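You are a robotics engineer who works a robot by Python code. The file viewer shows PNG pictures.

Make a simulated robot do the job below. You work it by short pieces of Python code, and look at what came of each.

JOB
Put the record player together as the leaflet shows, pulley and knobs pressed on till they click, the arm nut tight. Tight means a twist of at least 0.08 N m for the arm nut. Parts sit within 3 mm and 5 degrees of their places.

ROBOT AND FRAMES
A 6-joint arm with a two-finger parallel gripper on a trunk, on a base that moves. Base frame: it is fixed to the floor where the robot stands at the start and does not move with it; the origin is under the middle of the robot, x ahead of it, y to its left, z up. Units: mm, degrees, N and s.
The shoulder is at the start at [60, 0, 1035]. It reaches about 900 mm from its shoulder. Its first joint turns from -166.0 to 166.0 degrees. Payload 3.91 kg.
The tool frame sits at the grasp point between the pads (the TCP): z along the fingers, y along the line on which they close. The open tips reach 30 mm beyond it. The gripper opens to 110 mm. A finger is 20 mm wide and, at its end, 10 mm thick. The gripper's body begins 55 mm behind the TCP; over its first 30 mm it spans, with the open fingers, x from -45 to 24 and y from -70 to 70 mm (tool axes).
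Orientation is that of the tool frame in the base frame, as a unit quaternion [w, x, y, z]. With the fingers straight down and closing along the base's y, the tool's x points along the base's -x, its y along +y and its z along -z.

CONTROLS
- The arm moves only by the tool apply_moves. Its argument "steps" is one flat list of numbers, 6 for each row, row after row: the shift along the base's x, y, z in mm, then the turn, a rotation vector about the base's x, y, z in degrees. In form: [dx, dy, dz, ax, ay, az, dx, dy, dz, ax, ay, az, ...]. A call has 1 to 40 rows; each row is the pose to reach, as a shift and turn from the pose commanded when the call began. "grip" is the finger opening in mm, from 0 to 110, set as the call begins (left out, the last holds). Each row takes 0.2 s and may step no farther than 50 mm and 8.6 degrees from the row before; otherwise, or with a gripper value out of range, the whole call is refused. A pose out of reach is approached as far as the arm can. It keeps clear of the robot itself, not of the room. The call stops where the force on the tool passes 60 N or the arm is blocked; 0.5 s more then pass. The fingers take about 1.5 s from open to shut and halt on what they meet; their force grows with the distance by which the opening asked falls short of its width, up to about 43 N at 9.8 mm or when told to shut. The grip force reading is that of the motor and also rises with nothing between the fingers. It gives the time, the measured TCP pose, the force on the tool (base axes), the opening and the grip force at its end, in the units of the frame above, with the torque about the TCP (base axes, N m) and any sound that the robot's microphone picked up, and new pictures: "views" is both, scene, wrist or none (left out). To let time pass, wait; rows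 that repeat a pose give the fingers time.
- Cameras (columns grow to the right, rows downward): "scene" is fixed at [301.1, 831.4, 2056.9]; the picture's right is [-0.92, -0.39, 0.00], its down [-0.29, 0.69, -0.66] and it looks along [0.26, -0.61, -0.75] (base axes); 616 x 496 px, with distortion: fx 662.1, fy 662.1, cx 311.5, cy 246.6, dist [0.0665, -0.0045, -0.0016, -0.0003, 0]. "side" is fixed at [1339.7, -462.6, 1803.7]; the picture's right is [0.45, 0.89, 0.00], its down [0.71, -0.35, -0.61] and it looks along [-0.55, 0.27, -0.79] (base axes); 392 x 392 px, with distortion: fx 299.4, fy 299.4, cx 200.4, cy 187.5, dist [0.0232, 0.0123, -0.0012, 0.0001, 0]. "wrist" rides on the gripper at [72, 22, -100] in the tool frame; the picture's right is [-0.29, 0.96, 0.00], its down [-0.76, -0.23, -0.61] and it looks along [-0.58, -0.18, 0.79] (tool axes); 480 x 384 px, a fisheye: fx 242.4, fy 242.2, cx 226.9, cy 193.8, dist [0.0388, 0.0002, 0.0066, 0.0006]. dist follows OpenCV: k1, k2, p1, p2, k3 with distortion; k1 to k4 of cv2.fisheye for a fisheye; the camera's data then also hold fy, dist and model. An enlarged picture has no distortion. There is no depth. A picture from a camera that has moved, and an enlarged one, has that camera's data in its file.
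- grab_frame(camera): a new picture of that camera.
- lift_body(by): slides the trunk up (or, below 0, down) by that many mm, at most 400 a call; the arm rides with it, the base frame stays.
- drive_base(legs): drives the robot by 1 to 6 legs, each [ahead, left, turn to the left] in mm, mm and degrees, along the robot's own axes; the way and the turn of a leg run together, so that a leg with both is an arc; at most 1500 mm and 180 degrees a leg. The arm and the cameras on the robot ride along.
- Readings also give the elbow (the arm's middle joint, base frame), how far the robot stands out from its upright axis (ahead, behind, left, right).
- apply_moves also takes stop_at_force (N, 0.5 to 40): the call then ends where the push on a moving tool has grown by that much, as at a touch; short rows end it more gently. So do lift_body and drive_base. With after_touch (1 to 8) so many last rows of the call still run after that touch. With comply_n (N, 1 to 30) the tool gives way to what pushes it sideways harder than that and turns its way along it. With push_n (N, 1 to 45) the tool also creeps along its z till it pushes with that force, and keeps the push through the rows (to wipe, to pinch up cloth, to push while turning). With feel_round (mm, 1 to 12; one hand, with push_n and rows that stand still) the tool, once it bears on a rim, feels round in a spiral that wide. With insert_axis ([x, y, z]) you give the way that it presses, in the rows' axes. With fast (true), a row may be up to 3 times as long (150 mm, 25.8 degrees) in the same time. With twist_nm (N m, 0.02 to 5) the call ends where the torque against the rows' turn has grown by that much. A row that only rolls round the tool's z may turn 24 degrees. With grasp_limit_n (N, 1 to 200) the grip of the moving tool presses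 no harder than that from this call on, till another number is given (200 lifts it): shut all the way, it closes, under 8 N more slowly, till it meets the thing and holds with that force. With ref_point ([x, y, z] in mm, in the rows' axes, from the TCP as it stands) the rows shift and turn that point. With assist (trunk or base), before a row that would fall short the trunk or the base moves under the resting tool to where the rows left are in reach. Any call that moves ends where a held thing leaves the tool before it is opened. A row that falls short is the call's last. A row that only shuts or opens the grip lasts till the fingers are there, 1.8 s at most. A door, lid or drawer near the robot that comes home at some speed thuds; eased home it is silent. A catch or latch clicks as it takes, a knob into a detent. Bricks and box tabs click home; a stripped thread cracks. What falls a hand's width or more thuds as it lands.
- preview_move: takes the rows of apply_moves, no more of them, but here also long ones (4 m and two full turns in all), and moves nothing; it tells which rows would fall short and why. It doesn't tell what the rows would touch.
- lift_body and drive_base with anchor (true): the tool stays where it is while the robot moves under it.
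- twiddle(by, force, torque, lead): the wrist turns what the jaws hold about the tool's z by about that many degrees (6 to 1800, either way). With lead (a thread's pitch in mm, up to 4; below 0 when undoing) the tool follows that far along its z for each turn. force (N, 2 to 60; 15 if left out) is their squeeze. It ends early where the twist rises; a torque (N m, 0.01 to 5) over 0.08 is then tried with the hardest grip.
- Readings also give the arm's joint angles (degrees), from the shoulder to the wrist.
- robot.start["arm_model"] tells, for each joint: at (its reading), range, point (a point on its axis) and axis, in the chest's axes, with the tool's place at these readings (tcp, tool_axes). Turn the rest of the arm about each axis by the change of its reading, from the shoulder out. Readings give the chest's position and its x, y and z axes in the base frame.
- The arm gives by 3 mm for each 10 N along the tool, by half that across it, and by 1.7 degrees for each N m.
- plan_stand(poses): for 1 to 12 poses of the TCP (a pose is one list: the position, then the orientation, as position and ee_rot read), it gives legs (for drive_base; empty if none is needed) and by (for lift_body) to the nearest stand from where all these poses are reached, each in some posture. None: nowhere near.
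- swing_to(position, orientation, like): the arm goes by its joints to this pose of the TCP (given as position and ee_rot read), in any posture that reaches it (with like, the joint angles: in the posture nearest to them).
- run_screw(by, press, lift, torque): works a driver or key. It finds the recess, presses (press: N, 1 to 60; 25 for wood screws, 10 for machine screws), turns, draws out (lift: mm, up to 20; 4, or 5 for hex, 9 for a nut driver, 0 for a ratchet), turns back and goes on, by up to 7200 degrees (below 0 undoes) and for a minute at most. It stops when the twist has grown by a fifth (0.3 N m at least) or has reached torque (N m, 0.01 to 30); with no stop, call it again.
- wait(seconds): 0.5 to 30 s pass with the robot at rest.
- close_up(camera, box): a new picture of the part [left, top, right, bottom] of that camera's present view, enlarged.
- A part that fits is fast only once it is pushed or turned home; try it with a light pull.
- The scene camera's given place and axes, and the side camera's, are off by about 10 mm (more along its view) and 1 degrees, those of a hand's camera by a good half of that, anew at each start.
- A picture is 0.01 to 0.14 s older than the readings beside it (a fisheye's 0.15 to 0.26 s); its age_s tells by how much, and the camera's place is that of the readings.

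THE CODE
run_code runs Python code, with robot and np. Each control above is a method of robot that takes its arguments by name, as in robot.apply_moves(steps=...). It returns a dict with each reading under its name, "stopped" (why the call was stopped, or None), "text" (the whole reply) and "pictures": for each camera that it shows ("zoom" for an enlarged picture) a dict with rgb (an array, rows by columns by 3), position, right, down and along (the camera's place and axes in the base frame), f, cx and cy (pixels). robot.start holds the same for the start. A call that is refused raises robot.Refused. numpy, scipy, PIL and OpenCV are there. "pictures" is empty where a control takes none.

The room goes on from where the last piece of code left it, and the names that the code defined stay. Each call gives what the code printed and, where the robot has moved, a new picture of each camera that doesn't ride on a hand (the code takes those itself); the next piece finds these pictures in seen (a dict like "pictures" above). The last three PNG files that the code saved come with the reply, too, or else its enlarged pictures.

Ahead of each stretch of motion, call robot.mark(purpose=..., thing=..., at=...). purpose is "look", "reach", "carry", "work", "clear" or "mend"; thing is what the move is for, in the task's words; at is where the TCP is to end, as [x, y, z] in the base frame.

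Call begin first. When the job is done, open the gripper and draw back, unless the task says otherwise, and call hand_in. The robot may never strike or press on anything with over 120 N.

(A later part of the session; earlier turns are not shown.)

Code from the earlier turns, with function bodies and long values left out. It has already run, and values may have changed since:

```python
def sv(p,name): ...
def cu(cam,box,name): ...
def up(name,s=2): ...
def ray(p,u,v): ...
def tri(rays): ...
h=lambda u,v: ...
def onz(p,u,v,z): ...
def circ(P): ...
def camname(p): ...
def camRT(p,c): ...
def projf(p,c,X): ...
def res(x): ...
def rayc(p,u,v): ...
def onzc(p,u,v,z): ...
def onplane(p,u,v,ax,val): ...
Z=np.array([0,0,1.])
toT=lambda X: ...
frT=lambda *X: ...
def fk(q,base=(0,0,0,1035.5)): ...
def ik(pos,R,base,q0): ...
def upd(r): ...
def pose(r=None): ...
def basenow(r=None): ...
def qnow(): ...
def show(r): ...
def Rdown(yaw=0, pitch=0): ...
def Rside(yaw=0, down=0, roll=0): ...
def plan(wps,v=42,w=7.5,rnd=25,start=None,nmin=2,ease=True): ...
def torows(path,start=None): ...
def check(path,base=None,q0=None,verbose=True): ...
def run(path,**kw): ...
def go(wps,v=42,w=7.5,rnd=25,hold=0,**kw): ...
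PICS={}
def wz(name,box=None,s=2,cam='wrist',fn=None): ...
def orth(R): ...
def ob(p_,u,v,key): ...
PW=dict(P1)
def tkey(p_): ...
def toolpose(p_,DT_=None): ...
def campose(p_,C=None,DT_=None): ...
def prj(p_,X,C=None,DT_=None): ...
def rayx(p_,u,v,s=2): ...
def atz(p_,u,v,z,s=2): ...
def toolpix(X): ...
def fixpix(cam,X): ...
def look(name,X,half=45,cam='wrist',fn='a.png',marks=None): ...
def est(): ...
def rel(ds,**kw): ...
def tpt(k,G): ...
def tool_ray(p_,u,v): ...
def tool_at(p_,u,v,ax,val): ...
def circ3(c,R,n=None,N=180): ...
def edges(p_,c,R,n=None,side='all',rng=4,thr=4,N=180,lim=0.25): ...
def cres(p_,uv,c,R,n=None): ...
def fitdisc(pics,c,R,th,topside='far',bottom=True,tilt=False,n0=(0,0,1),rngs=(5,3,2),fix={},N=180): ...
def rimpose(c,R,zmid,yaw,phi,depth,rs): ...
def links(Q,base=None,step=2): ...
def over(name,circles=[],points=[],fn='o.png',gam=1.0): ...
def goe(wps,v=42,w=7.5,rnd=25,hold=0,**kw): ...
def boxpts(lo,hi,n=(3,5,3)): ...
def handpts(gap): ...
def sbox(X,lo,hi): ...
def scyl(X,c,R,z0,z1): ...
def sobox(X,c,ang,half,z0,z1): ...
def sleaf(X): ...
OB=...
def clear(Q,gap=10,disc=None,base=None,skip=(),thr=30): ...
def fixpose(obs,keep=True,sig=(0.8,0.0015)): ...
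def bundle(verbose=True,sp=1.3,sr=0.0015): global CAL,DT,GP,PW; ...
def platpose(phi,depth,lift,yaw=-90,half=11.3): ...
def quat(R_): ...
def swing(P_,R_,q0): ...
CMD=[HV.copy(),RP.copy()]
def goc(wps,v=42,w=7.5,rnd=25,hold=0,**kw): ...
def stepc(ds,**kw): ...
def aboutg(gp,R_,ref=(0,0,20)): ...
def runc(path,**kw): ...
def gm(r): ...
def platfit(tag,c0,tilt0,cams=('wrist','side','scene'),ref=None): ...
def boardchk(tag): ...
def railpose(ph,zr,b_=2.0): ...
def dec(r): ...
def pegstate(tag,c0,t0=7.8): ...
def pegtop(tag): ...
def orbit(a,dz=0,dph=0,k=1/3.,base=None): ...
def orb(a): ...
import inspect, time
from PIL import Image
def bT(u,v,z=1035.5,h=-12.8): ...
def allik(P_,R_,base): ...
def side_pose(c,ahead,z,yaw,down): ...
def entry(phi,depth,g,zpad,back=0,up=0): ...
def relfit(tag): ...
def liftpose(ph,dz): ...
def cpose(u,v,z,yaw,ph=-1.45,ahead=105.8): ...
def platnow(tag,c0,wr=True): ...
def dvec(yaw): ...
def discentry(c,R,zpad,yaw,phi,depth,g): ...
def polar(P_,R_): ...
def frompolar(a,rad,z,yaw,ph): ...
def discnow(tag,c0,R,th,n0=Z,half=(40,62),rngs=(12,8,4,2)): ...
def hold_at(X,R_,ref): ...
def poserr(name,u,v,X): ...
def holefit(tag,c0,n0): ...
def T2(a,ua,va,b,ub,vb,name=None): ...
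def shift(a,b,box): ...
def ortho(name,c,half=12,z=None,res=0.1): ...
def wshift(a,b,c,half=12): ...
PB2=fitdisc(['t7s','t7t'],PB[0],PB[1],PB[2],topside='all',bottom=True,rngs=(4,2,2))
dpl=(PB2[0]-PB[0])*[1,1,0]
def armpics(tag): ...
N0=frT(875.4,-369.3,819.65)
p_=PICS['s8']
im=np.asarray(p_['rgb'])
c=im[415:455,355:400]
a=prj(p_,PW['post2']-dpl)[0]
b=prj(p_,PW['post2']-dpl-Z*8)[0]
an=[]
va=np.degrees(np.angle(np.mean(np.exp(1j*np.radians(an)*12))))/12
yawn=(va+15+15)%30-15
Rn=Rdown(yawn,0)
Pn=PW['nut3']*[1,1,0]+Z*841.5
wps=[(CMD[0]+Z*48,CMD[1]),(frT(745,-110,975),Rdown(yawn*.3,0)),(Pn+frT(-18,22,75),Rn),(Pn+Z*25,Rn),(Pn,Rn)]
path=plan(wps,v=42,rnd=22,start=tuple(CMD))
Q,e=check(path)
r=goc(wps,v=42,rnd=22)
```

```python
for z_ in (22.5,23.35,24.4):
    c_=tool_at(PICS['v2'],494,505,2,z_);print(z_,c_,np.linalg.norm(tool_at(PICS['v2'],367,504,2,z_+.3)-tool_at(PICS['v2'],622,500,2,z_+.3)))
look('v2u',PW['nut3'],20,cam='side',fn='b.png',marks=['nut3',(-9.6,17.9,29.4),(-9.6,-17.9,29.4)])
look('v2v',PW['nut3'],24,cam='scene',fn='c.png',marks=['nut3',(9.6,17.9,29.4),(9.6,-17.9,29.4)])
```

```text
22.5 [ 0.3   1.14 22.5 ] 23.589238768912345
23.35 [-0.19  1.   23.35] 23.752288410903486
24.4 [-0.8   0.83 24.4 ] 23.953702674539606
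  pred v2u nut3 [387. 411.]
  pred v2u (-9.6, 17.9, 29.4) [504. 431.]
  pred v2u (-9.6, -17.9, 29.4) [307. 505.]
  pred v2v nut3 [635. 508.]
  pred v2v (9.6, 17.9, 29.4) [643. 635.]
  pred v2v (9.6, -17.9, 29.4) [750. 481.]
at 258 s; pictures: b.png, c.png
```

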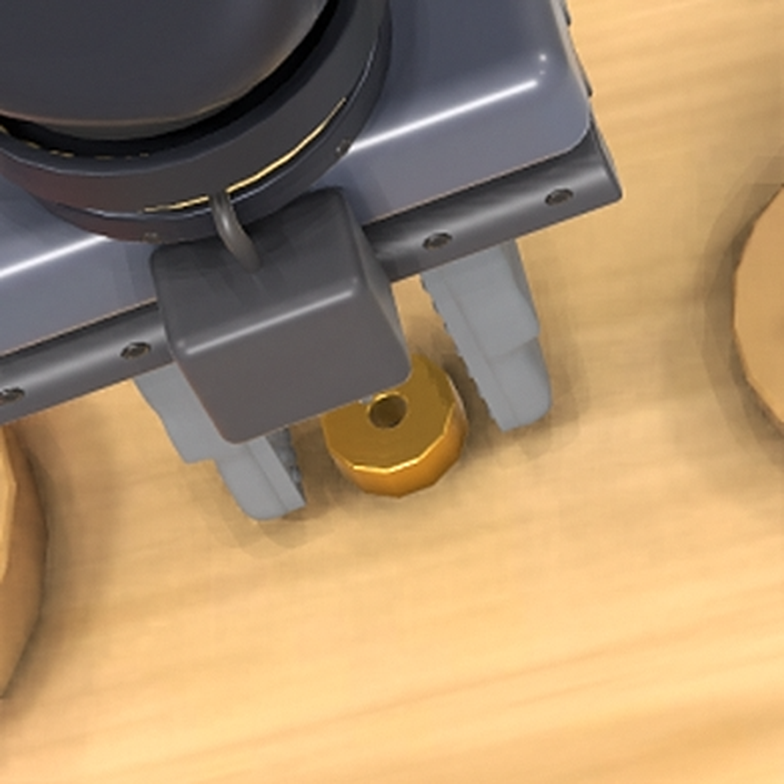

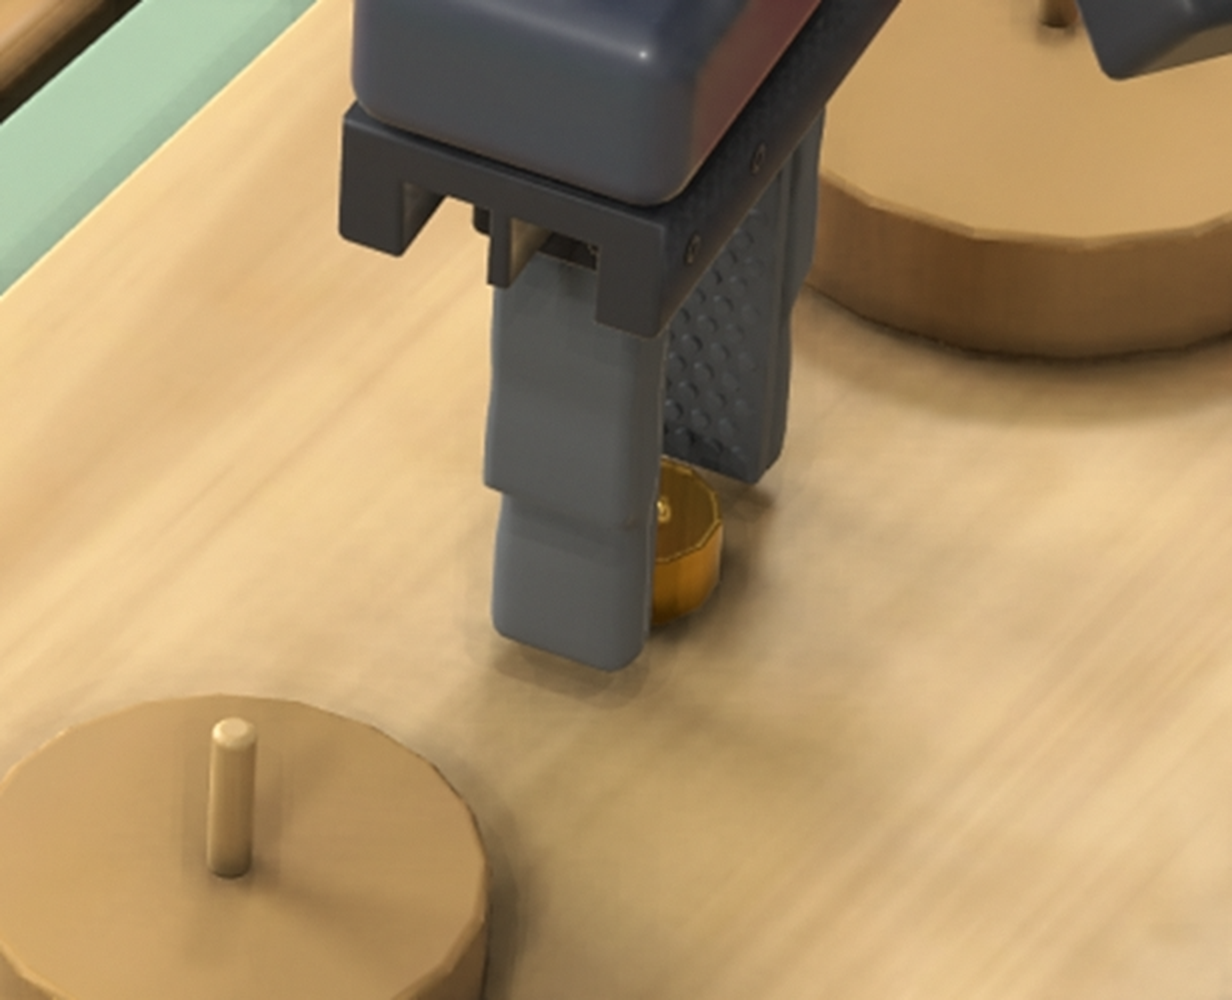

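```python
r=stepc([(0.2,0.3,-1.2),(0.3,0.4,-2)],stop_at_force=4)
r=stepc([(0,0,0)],grip=0,grasp_limit_n=22)
time.sleep(.7)
look('v3',PW['nut3'],70,fn='a.png',marks=['nut3'])
```

```text
t 258.6 stop None | T [ 874.59 -369.72  841.8 ] zT [-0. -0. -1.] F [ 0.77 -0.24 -0.2 ] M [-0.01 -0.   -0.01] gap 33.9 gf 0.0 q [16.2, 67.1, 0.0, 45.4, -0.1, 67.4, -25.6]
    ["joints allow a turn about the tool's z of: [190.0, -140.0]"]
   cmd [ 874.79 -369.58  841.  ] read-cmd [-0.2  -0.14  0.8 ]
t 259.9 stop None | T [ 874.89 -369.25  841.5 ] zT [-0. -0. -1.] F [ 0.17  0.14 -0.4 ] M [-0.04 -0.01  0.03] gap 21.7 gf 19.8 q [16.1, 67.2, 0.0, 45.1, -0.2, 67.7, -25.6]
    ['mean force: [-0.31, 0.03, -0.1]', "joints allow a turn about the tool's z of: [190.0, -140.0]"]
   cmd [ 874.79 -369.58  841.  ] read-cmd [0.1  0.34 0.5 ]
  pred v3 nut3 [482. 498.]
at 260 s; pictures: scene, side, a.png
```

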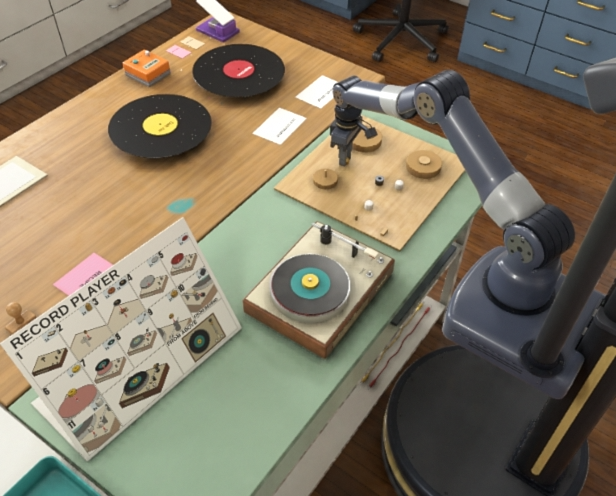

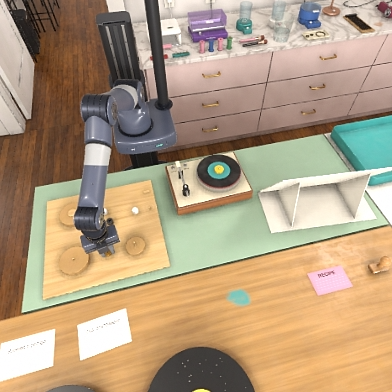

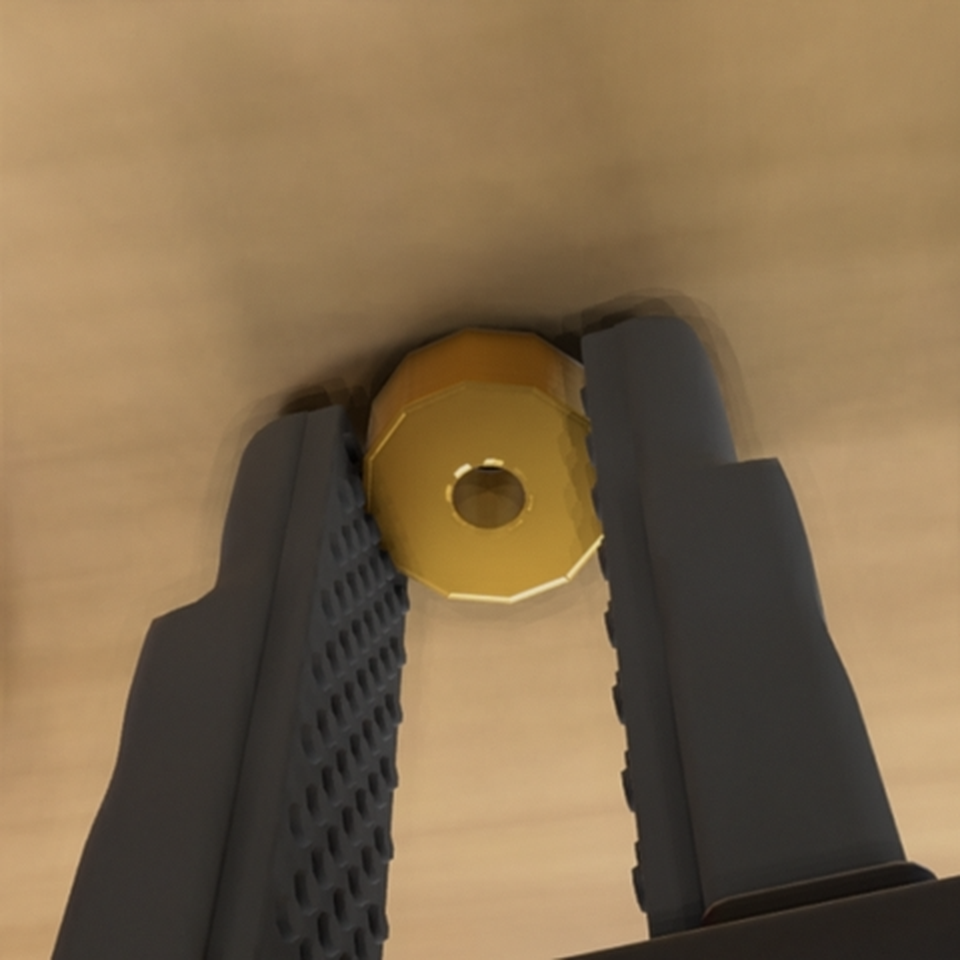

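```python
refn=tool_at(PICS['v3'],489,496,2,22.2);print(refn)
Rq=Rdown(5,0);endp=hold_at(PW['post2']+Z*14.7,Rq,refn)
wps=[(CMD[0]+Z*55,Rn),(frT(800,-215,965),Rdown(7,0)),(endp[0]+Z*26+frT(6,-14,0),Rq),(endp[0]+Z*6,Rq)]
path=plan(wps,v=42,rnd=24,start=tuple(CMD));path+=[(endp[0]+Z*z_,Rq) for z_ in (3.5,1.5,0.3,0)]
Q,e=check(path);clear(Q,gap=22,thr=25,skip=('nut',))
robot.mark(purpose='carry',thing='arm nut',at=[float(a) for a in endp[0]-Z*4])
r=runc(path)
time.sleep(.7)
look('v4',PW['post2'],60,fn='a.png',marks=['post2',refn])
look('v4t',PW['post2'],14,cam='side',fn='b.png',marks=['post2',refn])
look('v4s',PW['post2'],20,cam='scene',fn='c.png',marks=['post2',refn])
```

```text
[ 0.26 -0.03 22.2 ]
rows 16 ik err 0.0 qmin [-18.  35.  45.   0.  60. -26.] qmax [16. 66. 84.  0. 72. 13.] end [-18.  36.  84.   0.  60.  13.] maxstep 7.0
clearances {('fing', 'table'): (23.5, 0), ('fing', 'board'): (16.5, 0), ('fing', 'tonearm'): (-1.1, 13), ('fing', 'post'): (5.9, 15)}
t 264.0 stop None | T [720.55 -51.26 948.6 ] zT [ 0.  0. -1.] F [ 0.56  0.74 -0.6 ] M [ 0.   -0.01 -0.03] gap 21.7 gf 19.8 q [-18.0, 35.7, 0.0, 84.2, 0.0, 59.9, 12.8]
    ["joints allow a turn about the tool's z of: [160.0, -180.0]"]
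   cmd [720.09 -50.89 947.9 ] read-cmd [ 0.46 -0.37  0.7 ]
  pred v4 post2 [484. 508.]
  pred v4 [ 0.26 -0.03 22.2 ] [482. 608.]
  pred v4t post2 [404. 399.]
  pred v4t [ 0.26 -0.03 22.2 ] [398. 332.]
  pred v4s post2 [626. 516.]
  pred v4s [ 0.26 -0.03 22.2 ] [629. 400.]
at 264 s; pictures: scene, side, a.png, b.png, c.png
```

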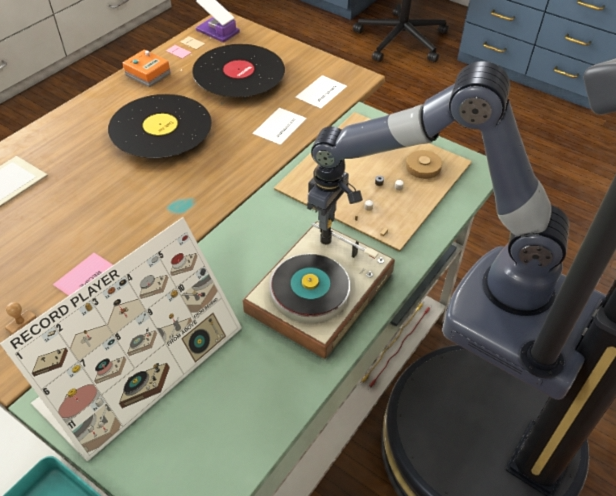

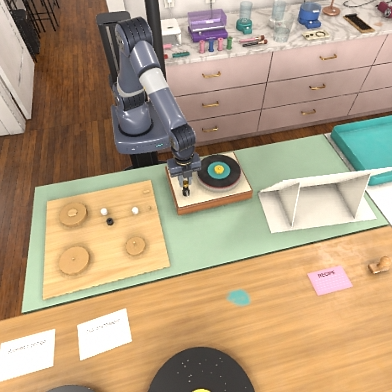

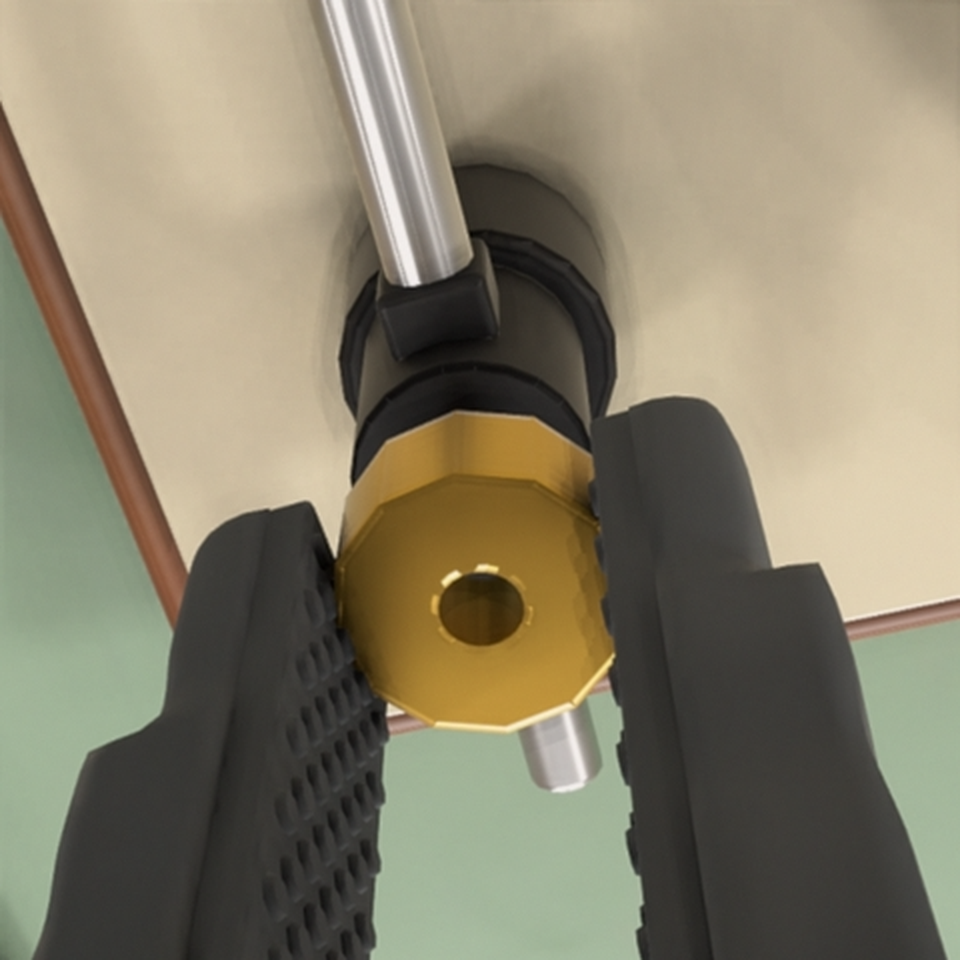

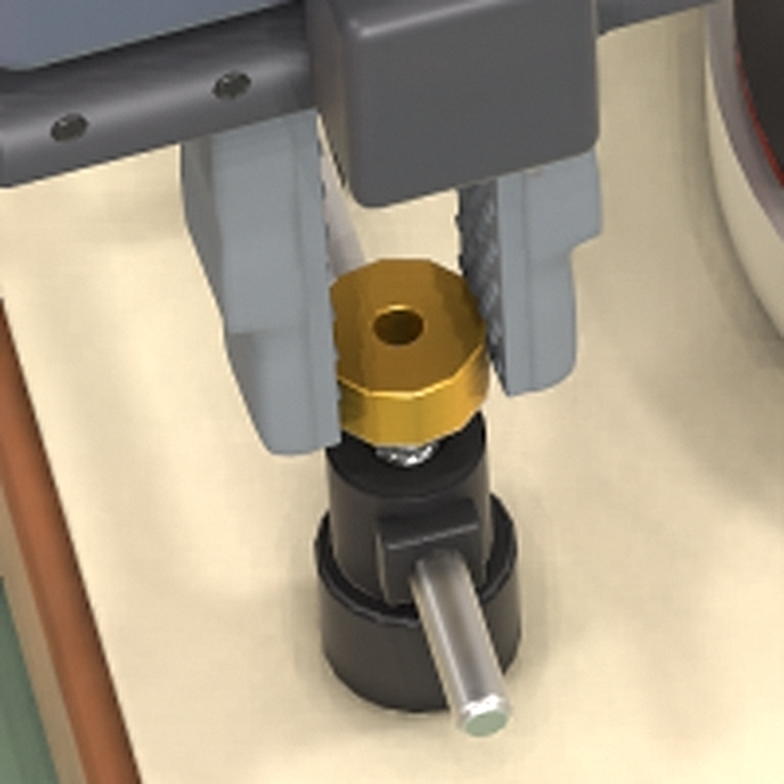

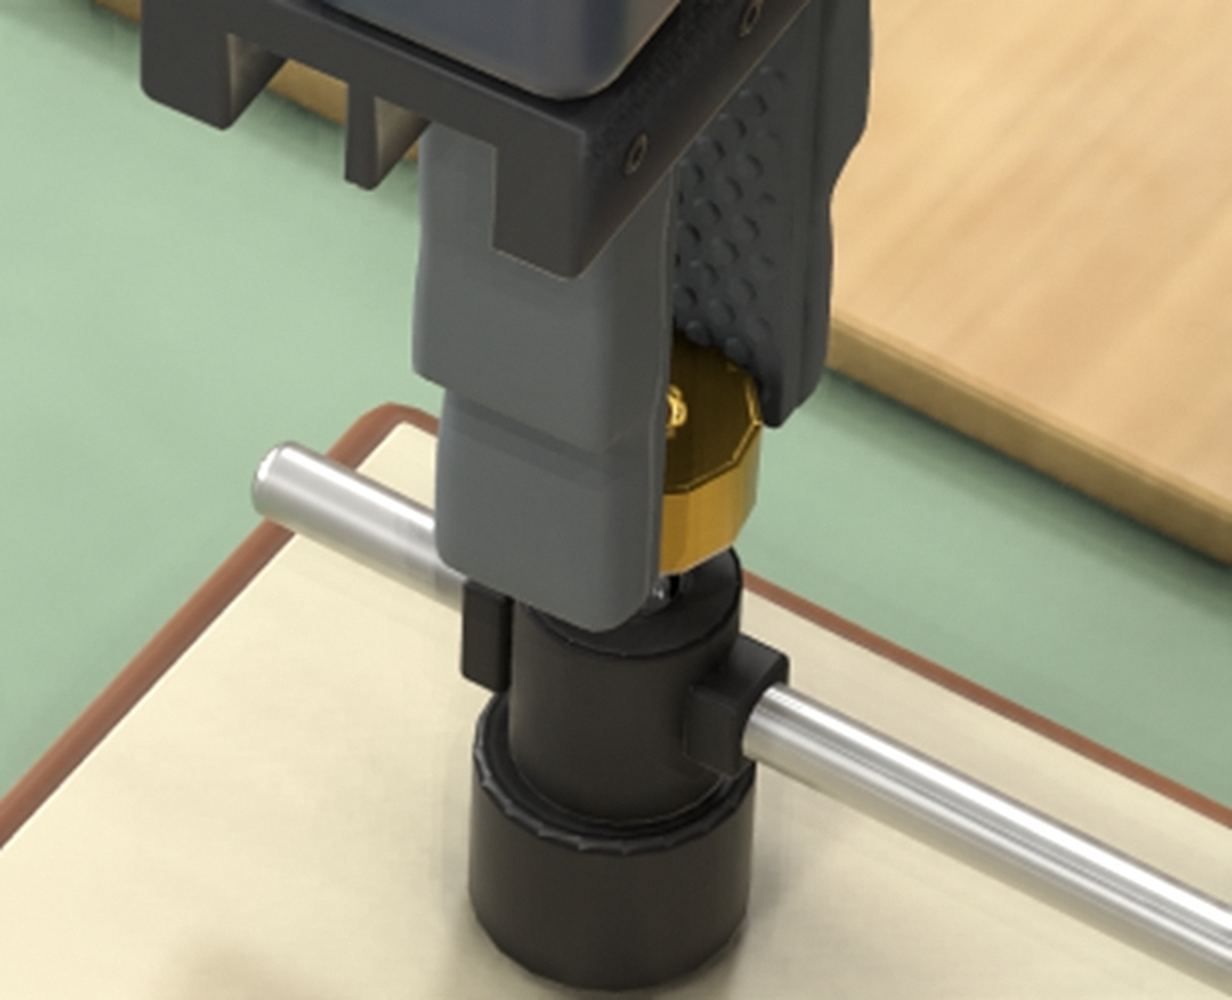

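```python
o=fitdisc(['v4'],PB2[0],PB2[1],PB2[2],topside='all',bottom=True,rngs=(8,4,2),fix={3:.02,4:.05,2:.5},N=360)
e_=PB2[0]-o[0];P_,R_=pose();print('wrist err',toT(e_),'nut',toT(P_+e_+R_@refn-PW['post2']))
over('v4',[(o[0],o[1],Z),(o[0]-Z*o[2],o[1],Z)],fn='a.png')
for z_ in (925.7,926.4,927): print(z_,toT(atz(PICS['v4t'],398,327,z_)-PW['post2']))
a,b=rayx(PICS['v4'],482,609);X2,ee=tri([(a+e_,b),rayx(PICS['v4t'],398,327)]);print('tri',toT(X2-PW['post2']),ee)
c_=X2
over('v4s',[(c_,11.8,Z),(c_-Z*11.7,11.8,Z),(c_,3.4,Z)],fn='c.png');over('v4t',[(c_,11.8,Z),(c_-Z*11.7,11.8,Z),(c_,3.4,Z)],fn='b.png')
```

```text
disc c [700.78 -47.47 925.43] R 10.06 th 20.47 n [-0.0, -0.0, 1.0] npts [235, 78] med 0.04
wrist err [ 18.89  -3.39 -46.87] nut [ 19.39  -3.76 -31.47]
925.7 [-0.8  -0.09 14.7 ]
926.4 [-0.25 -0.18 15.4 ]
927 [ 0.22 -0.26 16.  ]
tri [-5.04  0.92  9.23] [np.float64(0.3059840424835366), np.float64(0.3059840424835441)]
at 264 s; pictures: a.png, c.png, b.png
```

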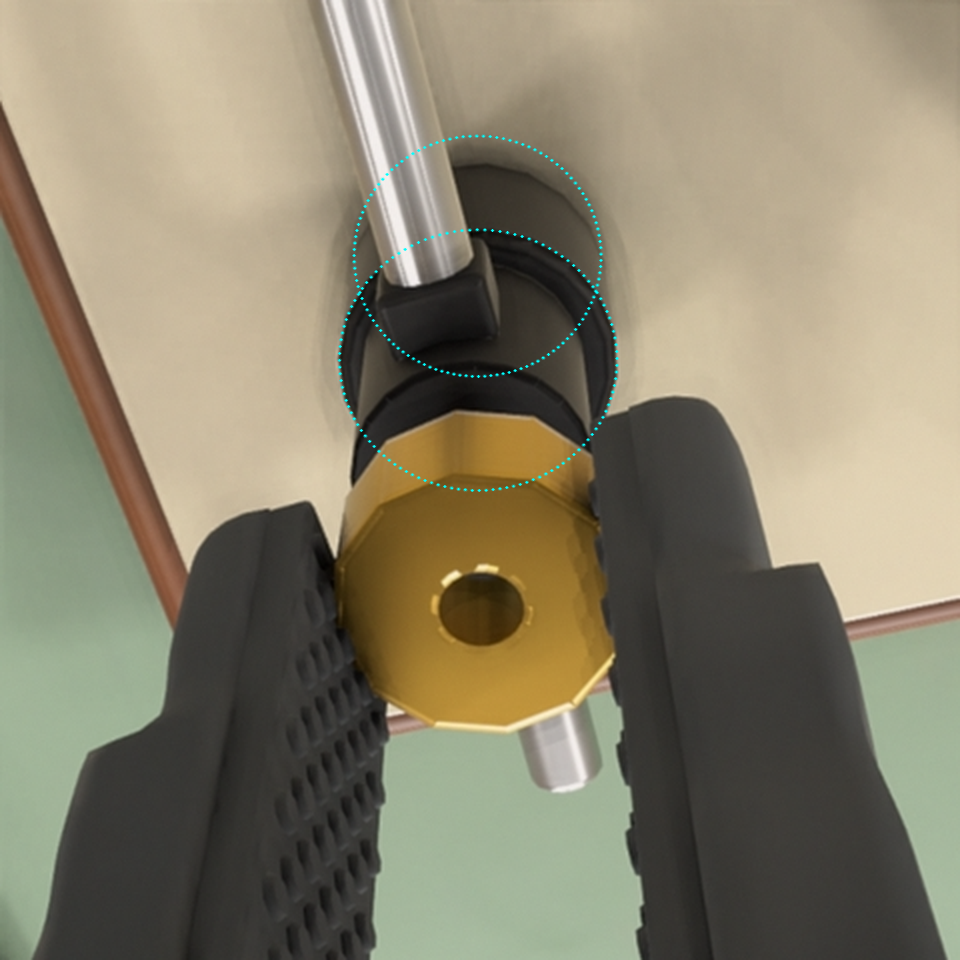

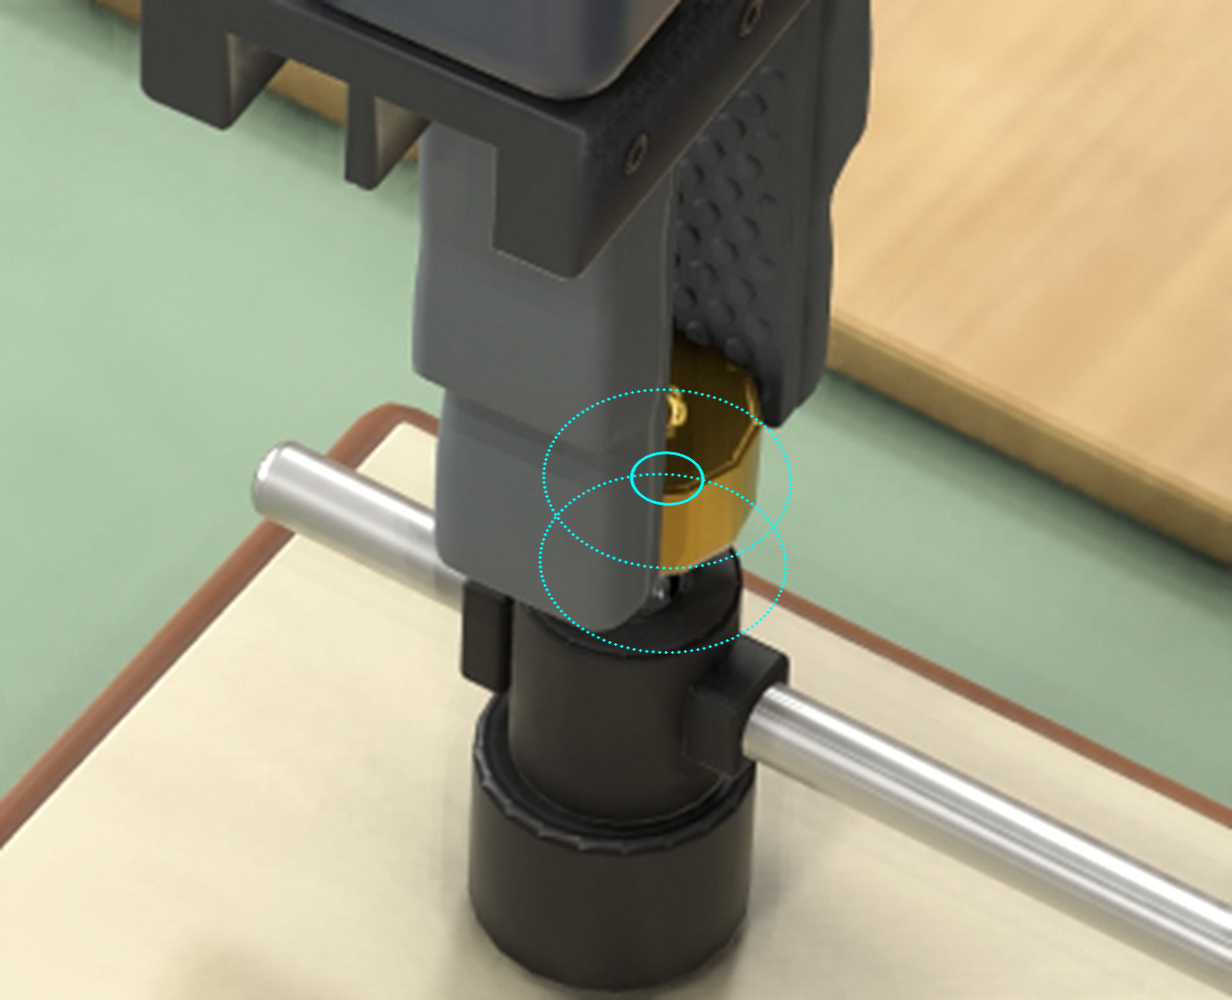

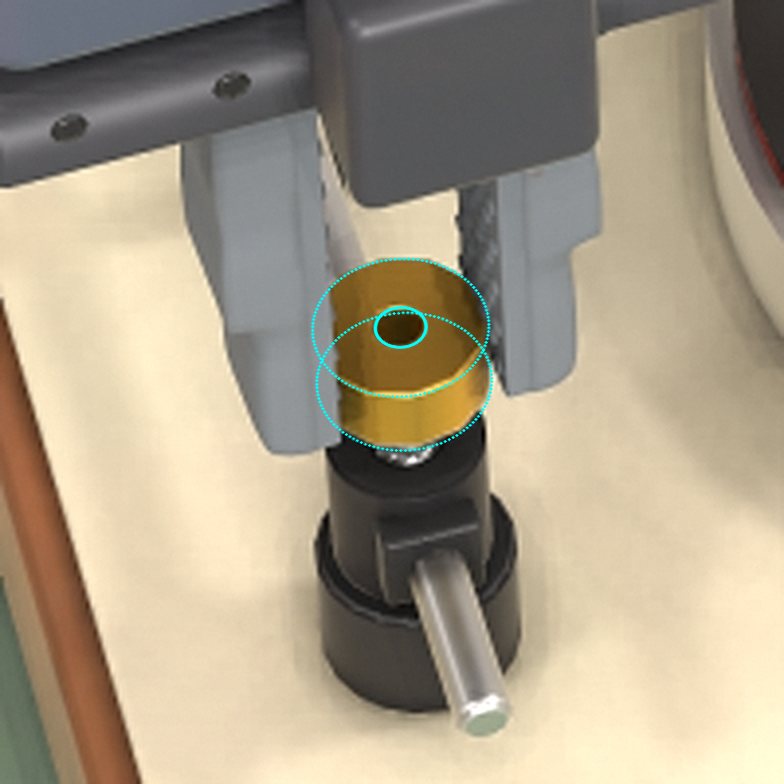

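```python
uv=prj(PICS['v4'],o[0])[0]*2+.5;print(uv)
o_,d_=rayx(PICS['v4'],*uv);X=PB2[0];e_=(X-o_)-d_*((X-o_)@d_);print('wrist err',toT(e_))
a,b=rayx(PICS['v4'],482,609);X2,ee=tri([(a+e_,b),rayx(PICS['v4t'],398,327)]);print('tri',toT(X2-PW['post2']),ee)
c_=X2
over('v4s',[(c_,11.8,Z),(c_-Z*11,11.8,Z),(c_,3.4,Z)],fn='c.png')
```

```text
[477.84 365.66]
wrist err [-1.31  0.81 -0.65]
tri [-0.74  0.15 14.72] [np.float64(0.25163159456500817), np.float64(0.25163159456507705)]
at 264 s; pictures: c.png
```

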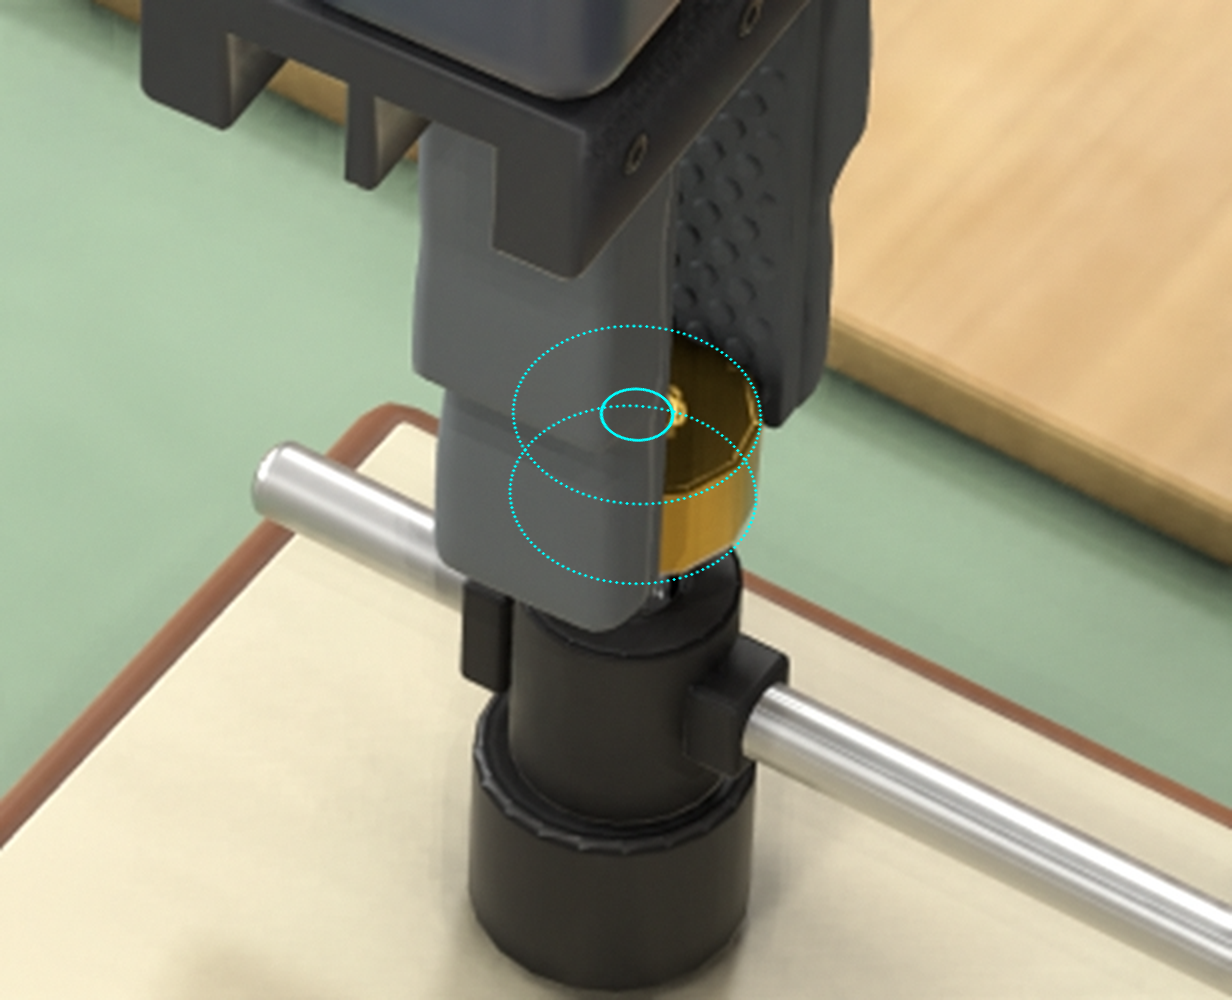

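```python
r=stepc([(0.4,0,z_) for z_ in (-1,-2.2,-3.4,-4.6,-5.8,-7,-8)],stop_at_force=3.5)
time.sleep(.6)
def nutpics(tag):
    look(tag,PW['post2'],60,fn='a.png',marks=['post2',refn])
    look(tag+'t',PW['post2'],14,cam='side',fn='b.png',marks=['post2',refn])
    look(tag+'s',PW['post2'],20,cam='scene',fn='c.png',marks=['post2',refn])
nutpics('v5')
```

```text
t 266.2 stop stopped in row 7: the force on the tool changed by as much as was asked; the commanded pose now lies on the row's line, as far along as the tool got | T [719.86 -50.9  939.9 ] zT [-0.  0. -1.] F [-1.1   3.14 -0.4 ] M [ 0.04  0.06 -0.01] gap 21.7 gf 20.0 q [-17.9, 36.7, 0.0, 84.5, 0.1, 58.8, 12.7]
    ["joints allow a turn about the tool's z of: [160.0, -180.0]", "stopped in row 7: the force on the tool changed by as much as was asked; the commanded pose now lies on the row's line, as far along as the tool got"]
   cmd [719.86 -50.9  939.9 ] read-cmd [0. 0. 0.]
  pred v5 post2 [482. 502.]
  pred v5 [ 0.26 -0.03 22.2 ] [482. 543.]
  pred v5t post2 [404. 399.]
  pred v5t [ 0.26 -0.03 22.2 ] [402. 367.]
  pred v5s post2 [626. 516.]
  pred v5s [ 0.26 -0.03 22.2 ] [630. 469.]
at 266 s; pictures: scene, side, a.png, b.png, c.png
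```

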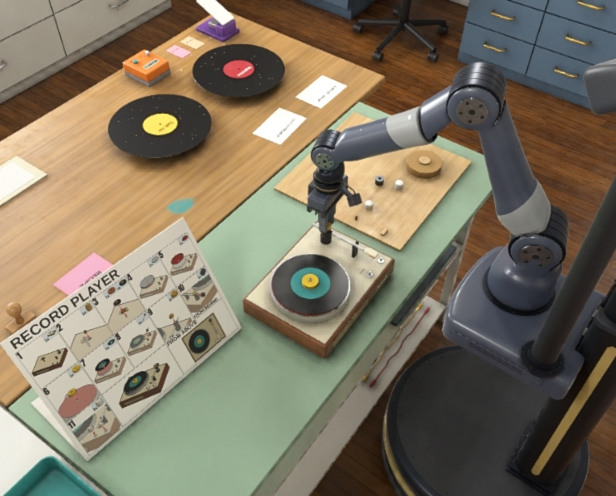

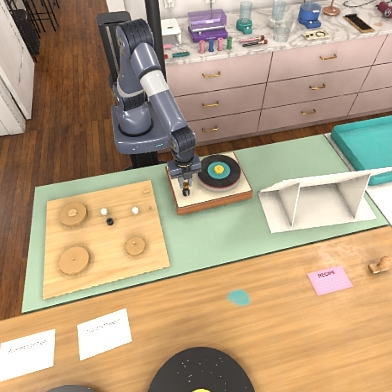

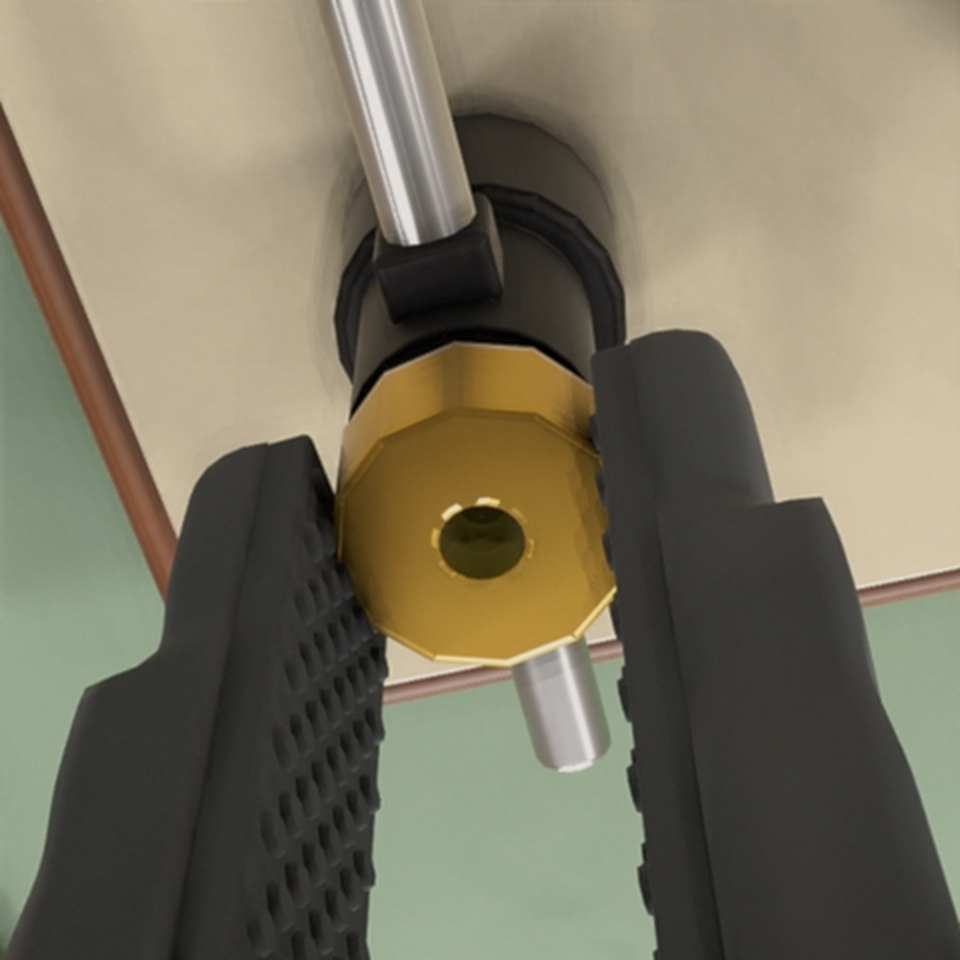

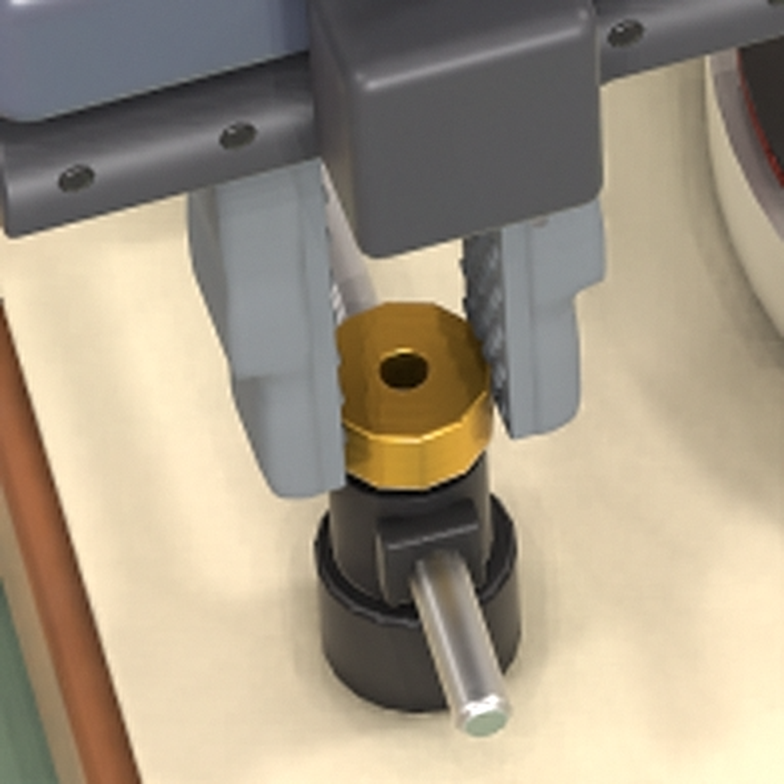

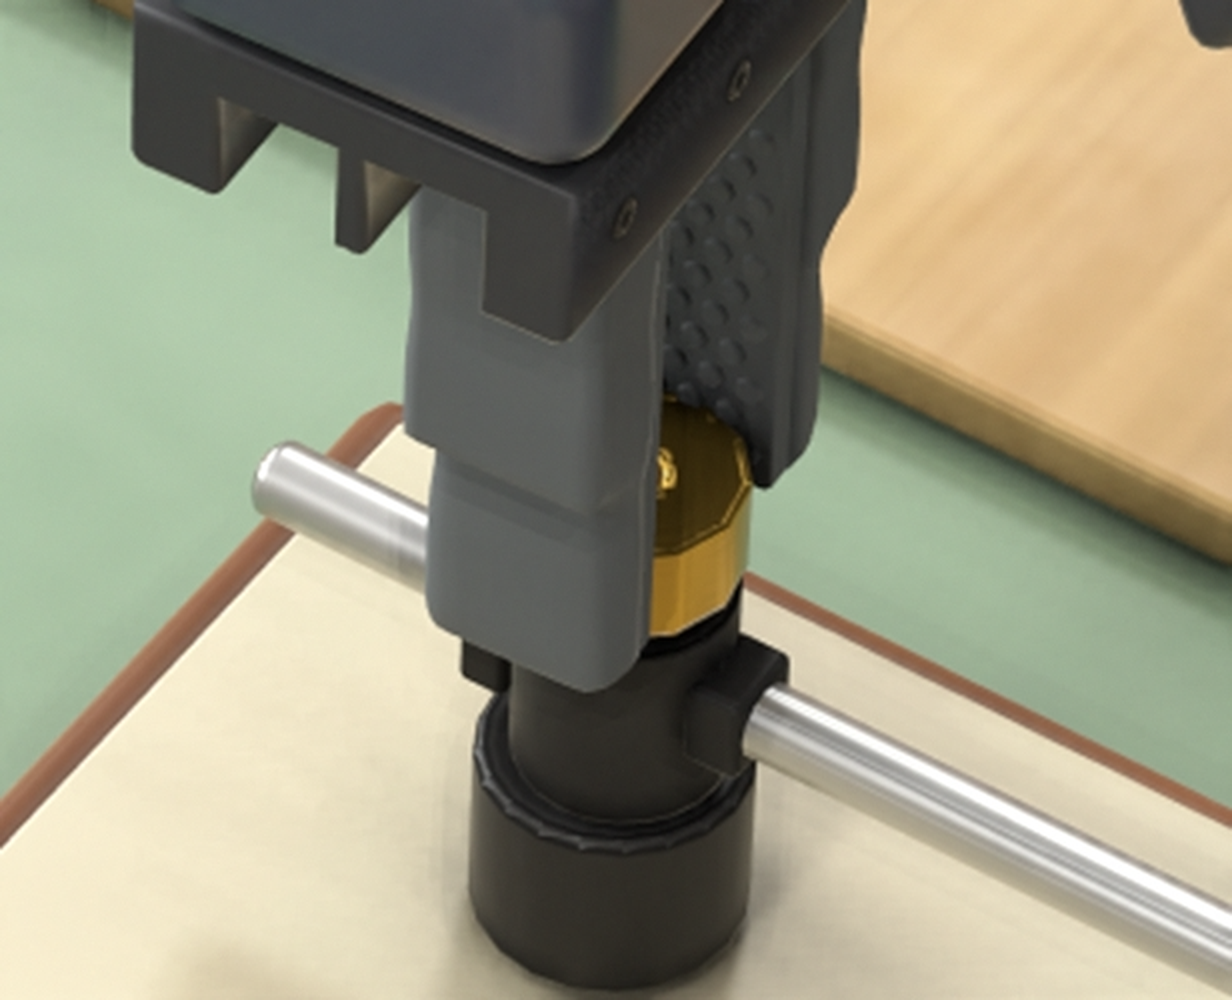

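```python
r=stepc([(-0.15,0.5,0),(-0.15,0.5,-0.6),(-0.15,0.5,-1.2),(-0.15,0.5,-1.8),(-0.15,0.5,-2.4)],stop_at_force=5)
r=upd(robot.wait(seconds=0.5));show(r)
nutpics('v6')
```

```text
t 268.2 stop stopped in row 5: the force on the tool changed by as much as was asked; the commanded pose now lies on the row's line, as far along as the tool got | T [719.74 -50.83 939.9 ] zT [ 0. -0. -1.] F [ 1.21 -0.86 -0.8 ] M [0.03 0.01 0.01] gap 21.7 gf 20.5 q [-18.1, 36.6, 0.0, 84.5, 0.0, 58.8, 12.9]
    ["joints allow a turn about the tool's z of: [160.0, -180.0]", "stopped in row 5: the force on the tool changed by as much as was asked; the commanded pose now lies on the row's line, as far along as the tool got"]
   cmd [719.74 -50.83 939.9 ] read-cmd [0. 0. 0.]
t 268.7 stop None | T [719.74 -50.83 939.9 ] zT [ 0. -0. -1.] F [ 1.14 -0.98 -0.6 ] M [-0.04  0.    0.02] gap 21.7 gf 20.4 q [-18.1, 36.6, 0.0, 84.5, 0.0, 58.8, 12.9]
    ['mean force: [0.14, -1.25, -0.84]']
  pred v6 post2 [483. 503.]
  pred v6 [ 0.26 -0.03 22.2 ] [482. 543.]
  pred v6t post2 [404. 399.]
  pred v6t [ 0.26 -0.03 22.2 ] [402. 367.]
  pred v6s post2 [626. 516.]
  pred v6s [ 0.26 -0.03 22.2 ] [631. 470.]
at 269 s; pictures: scene, side, a.png, b.png, c.png
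```

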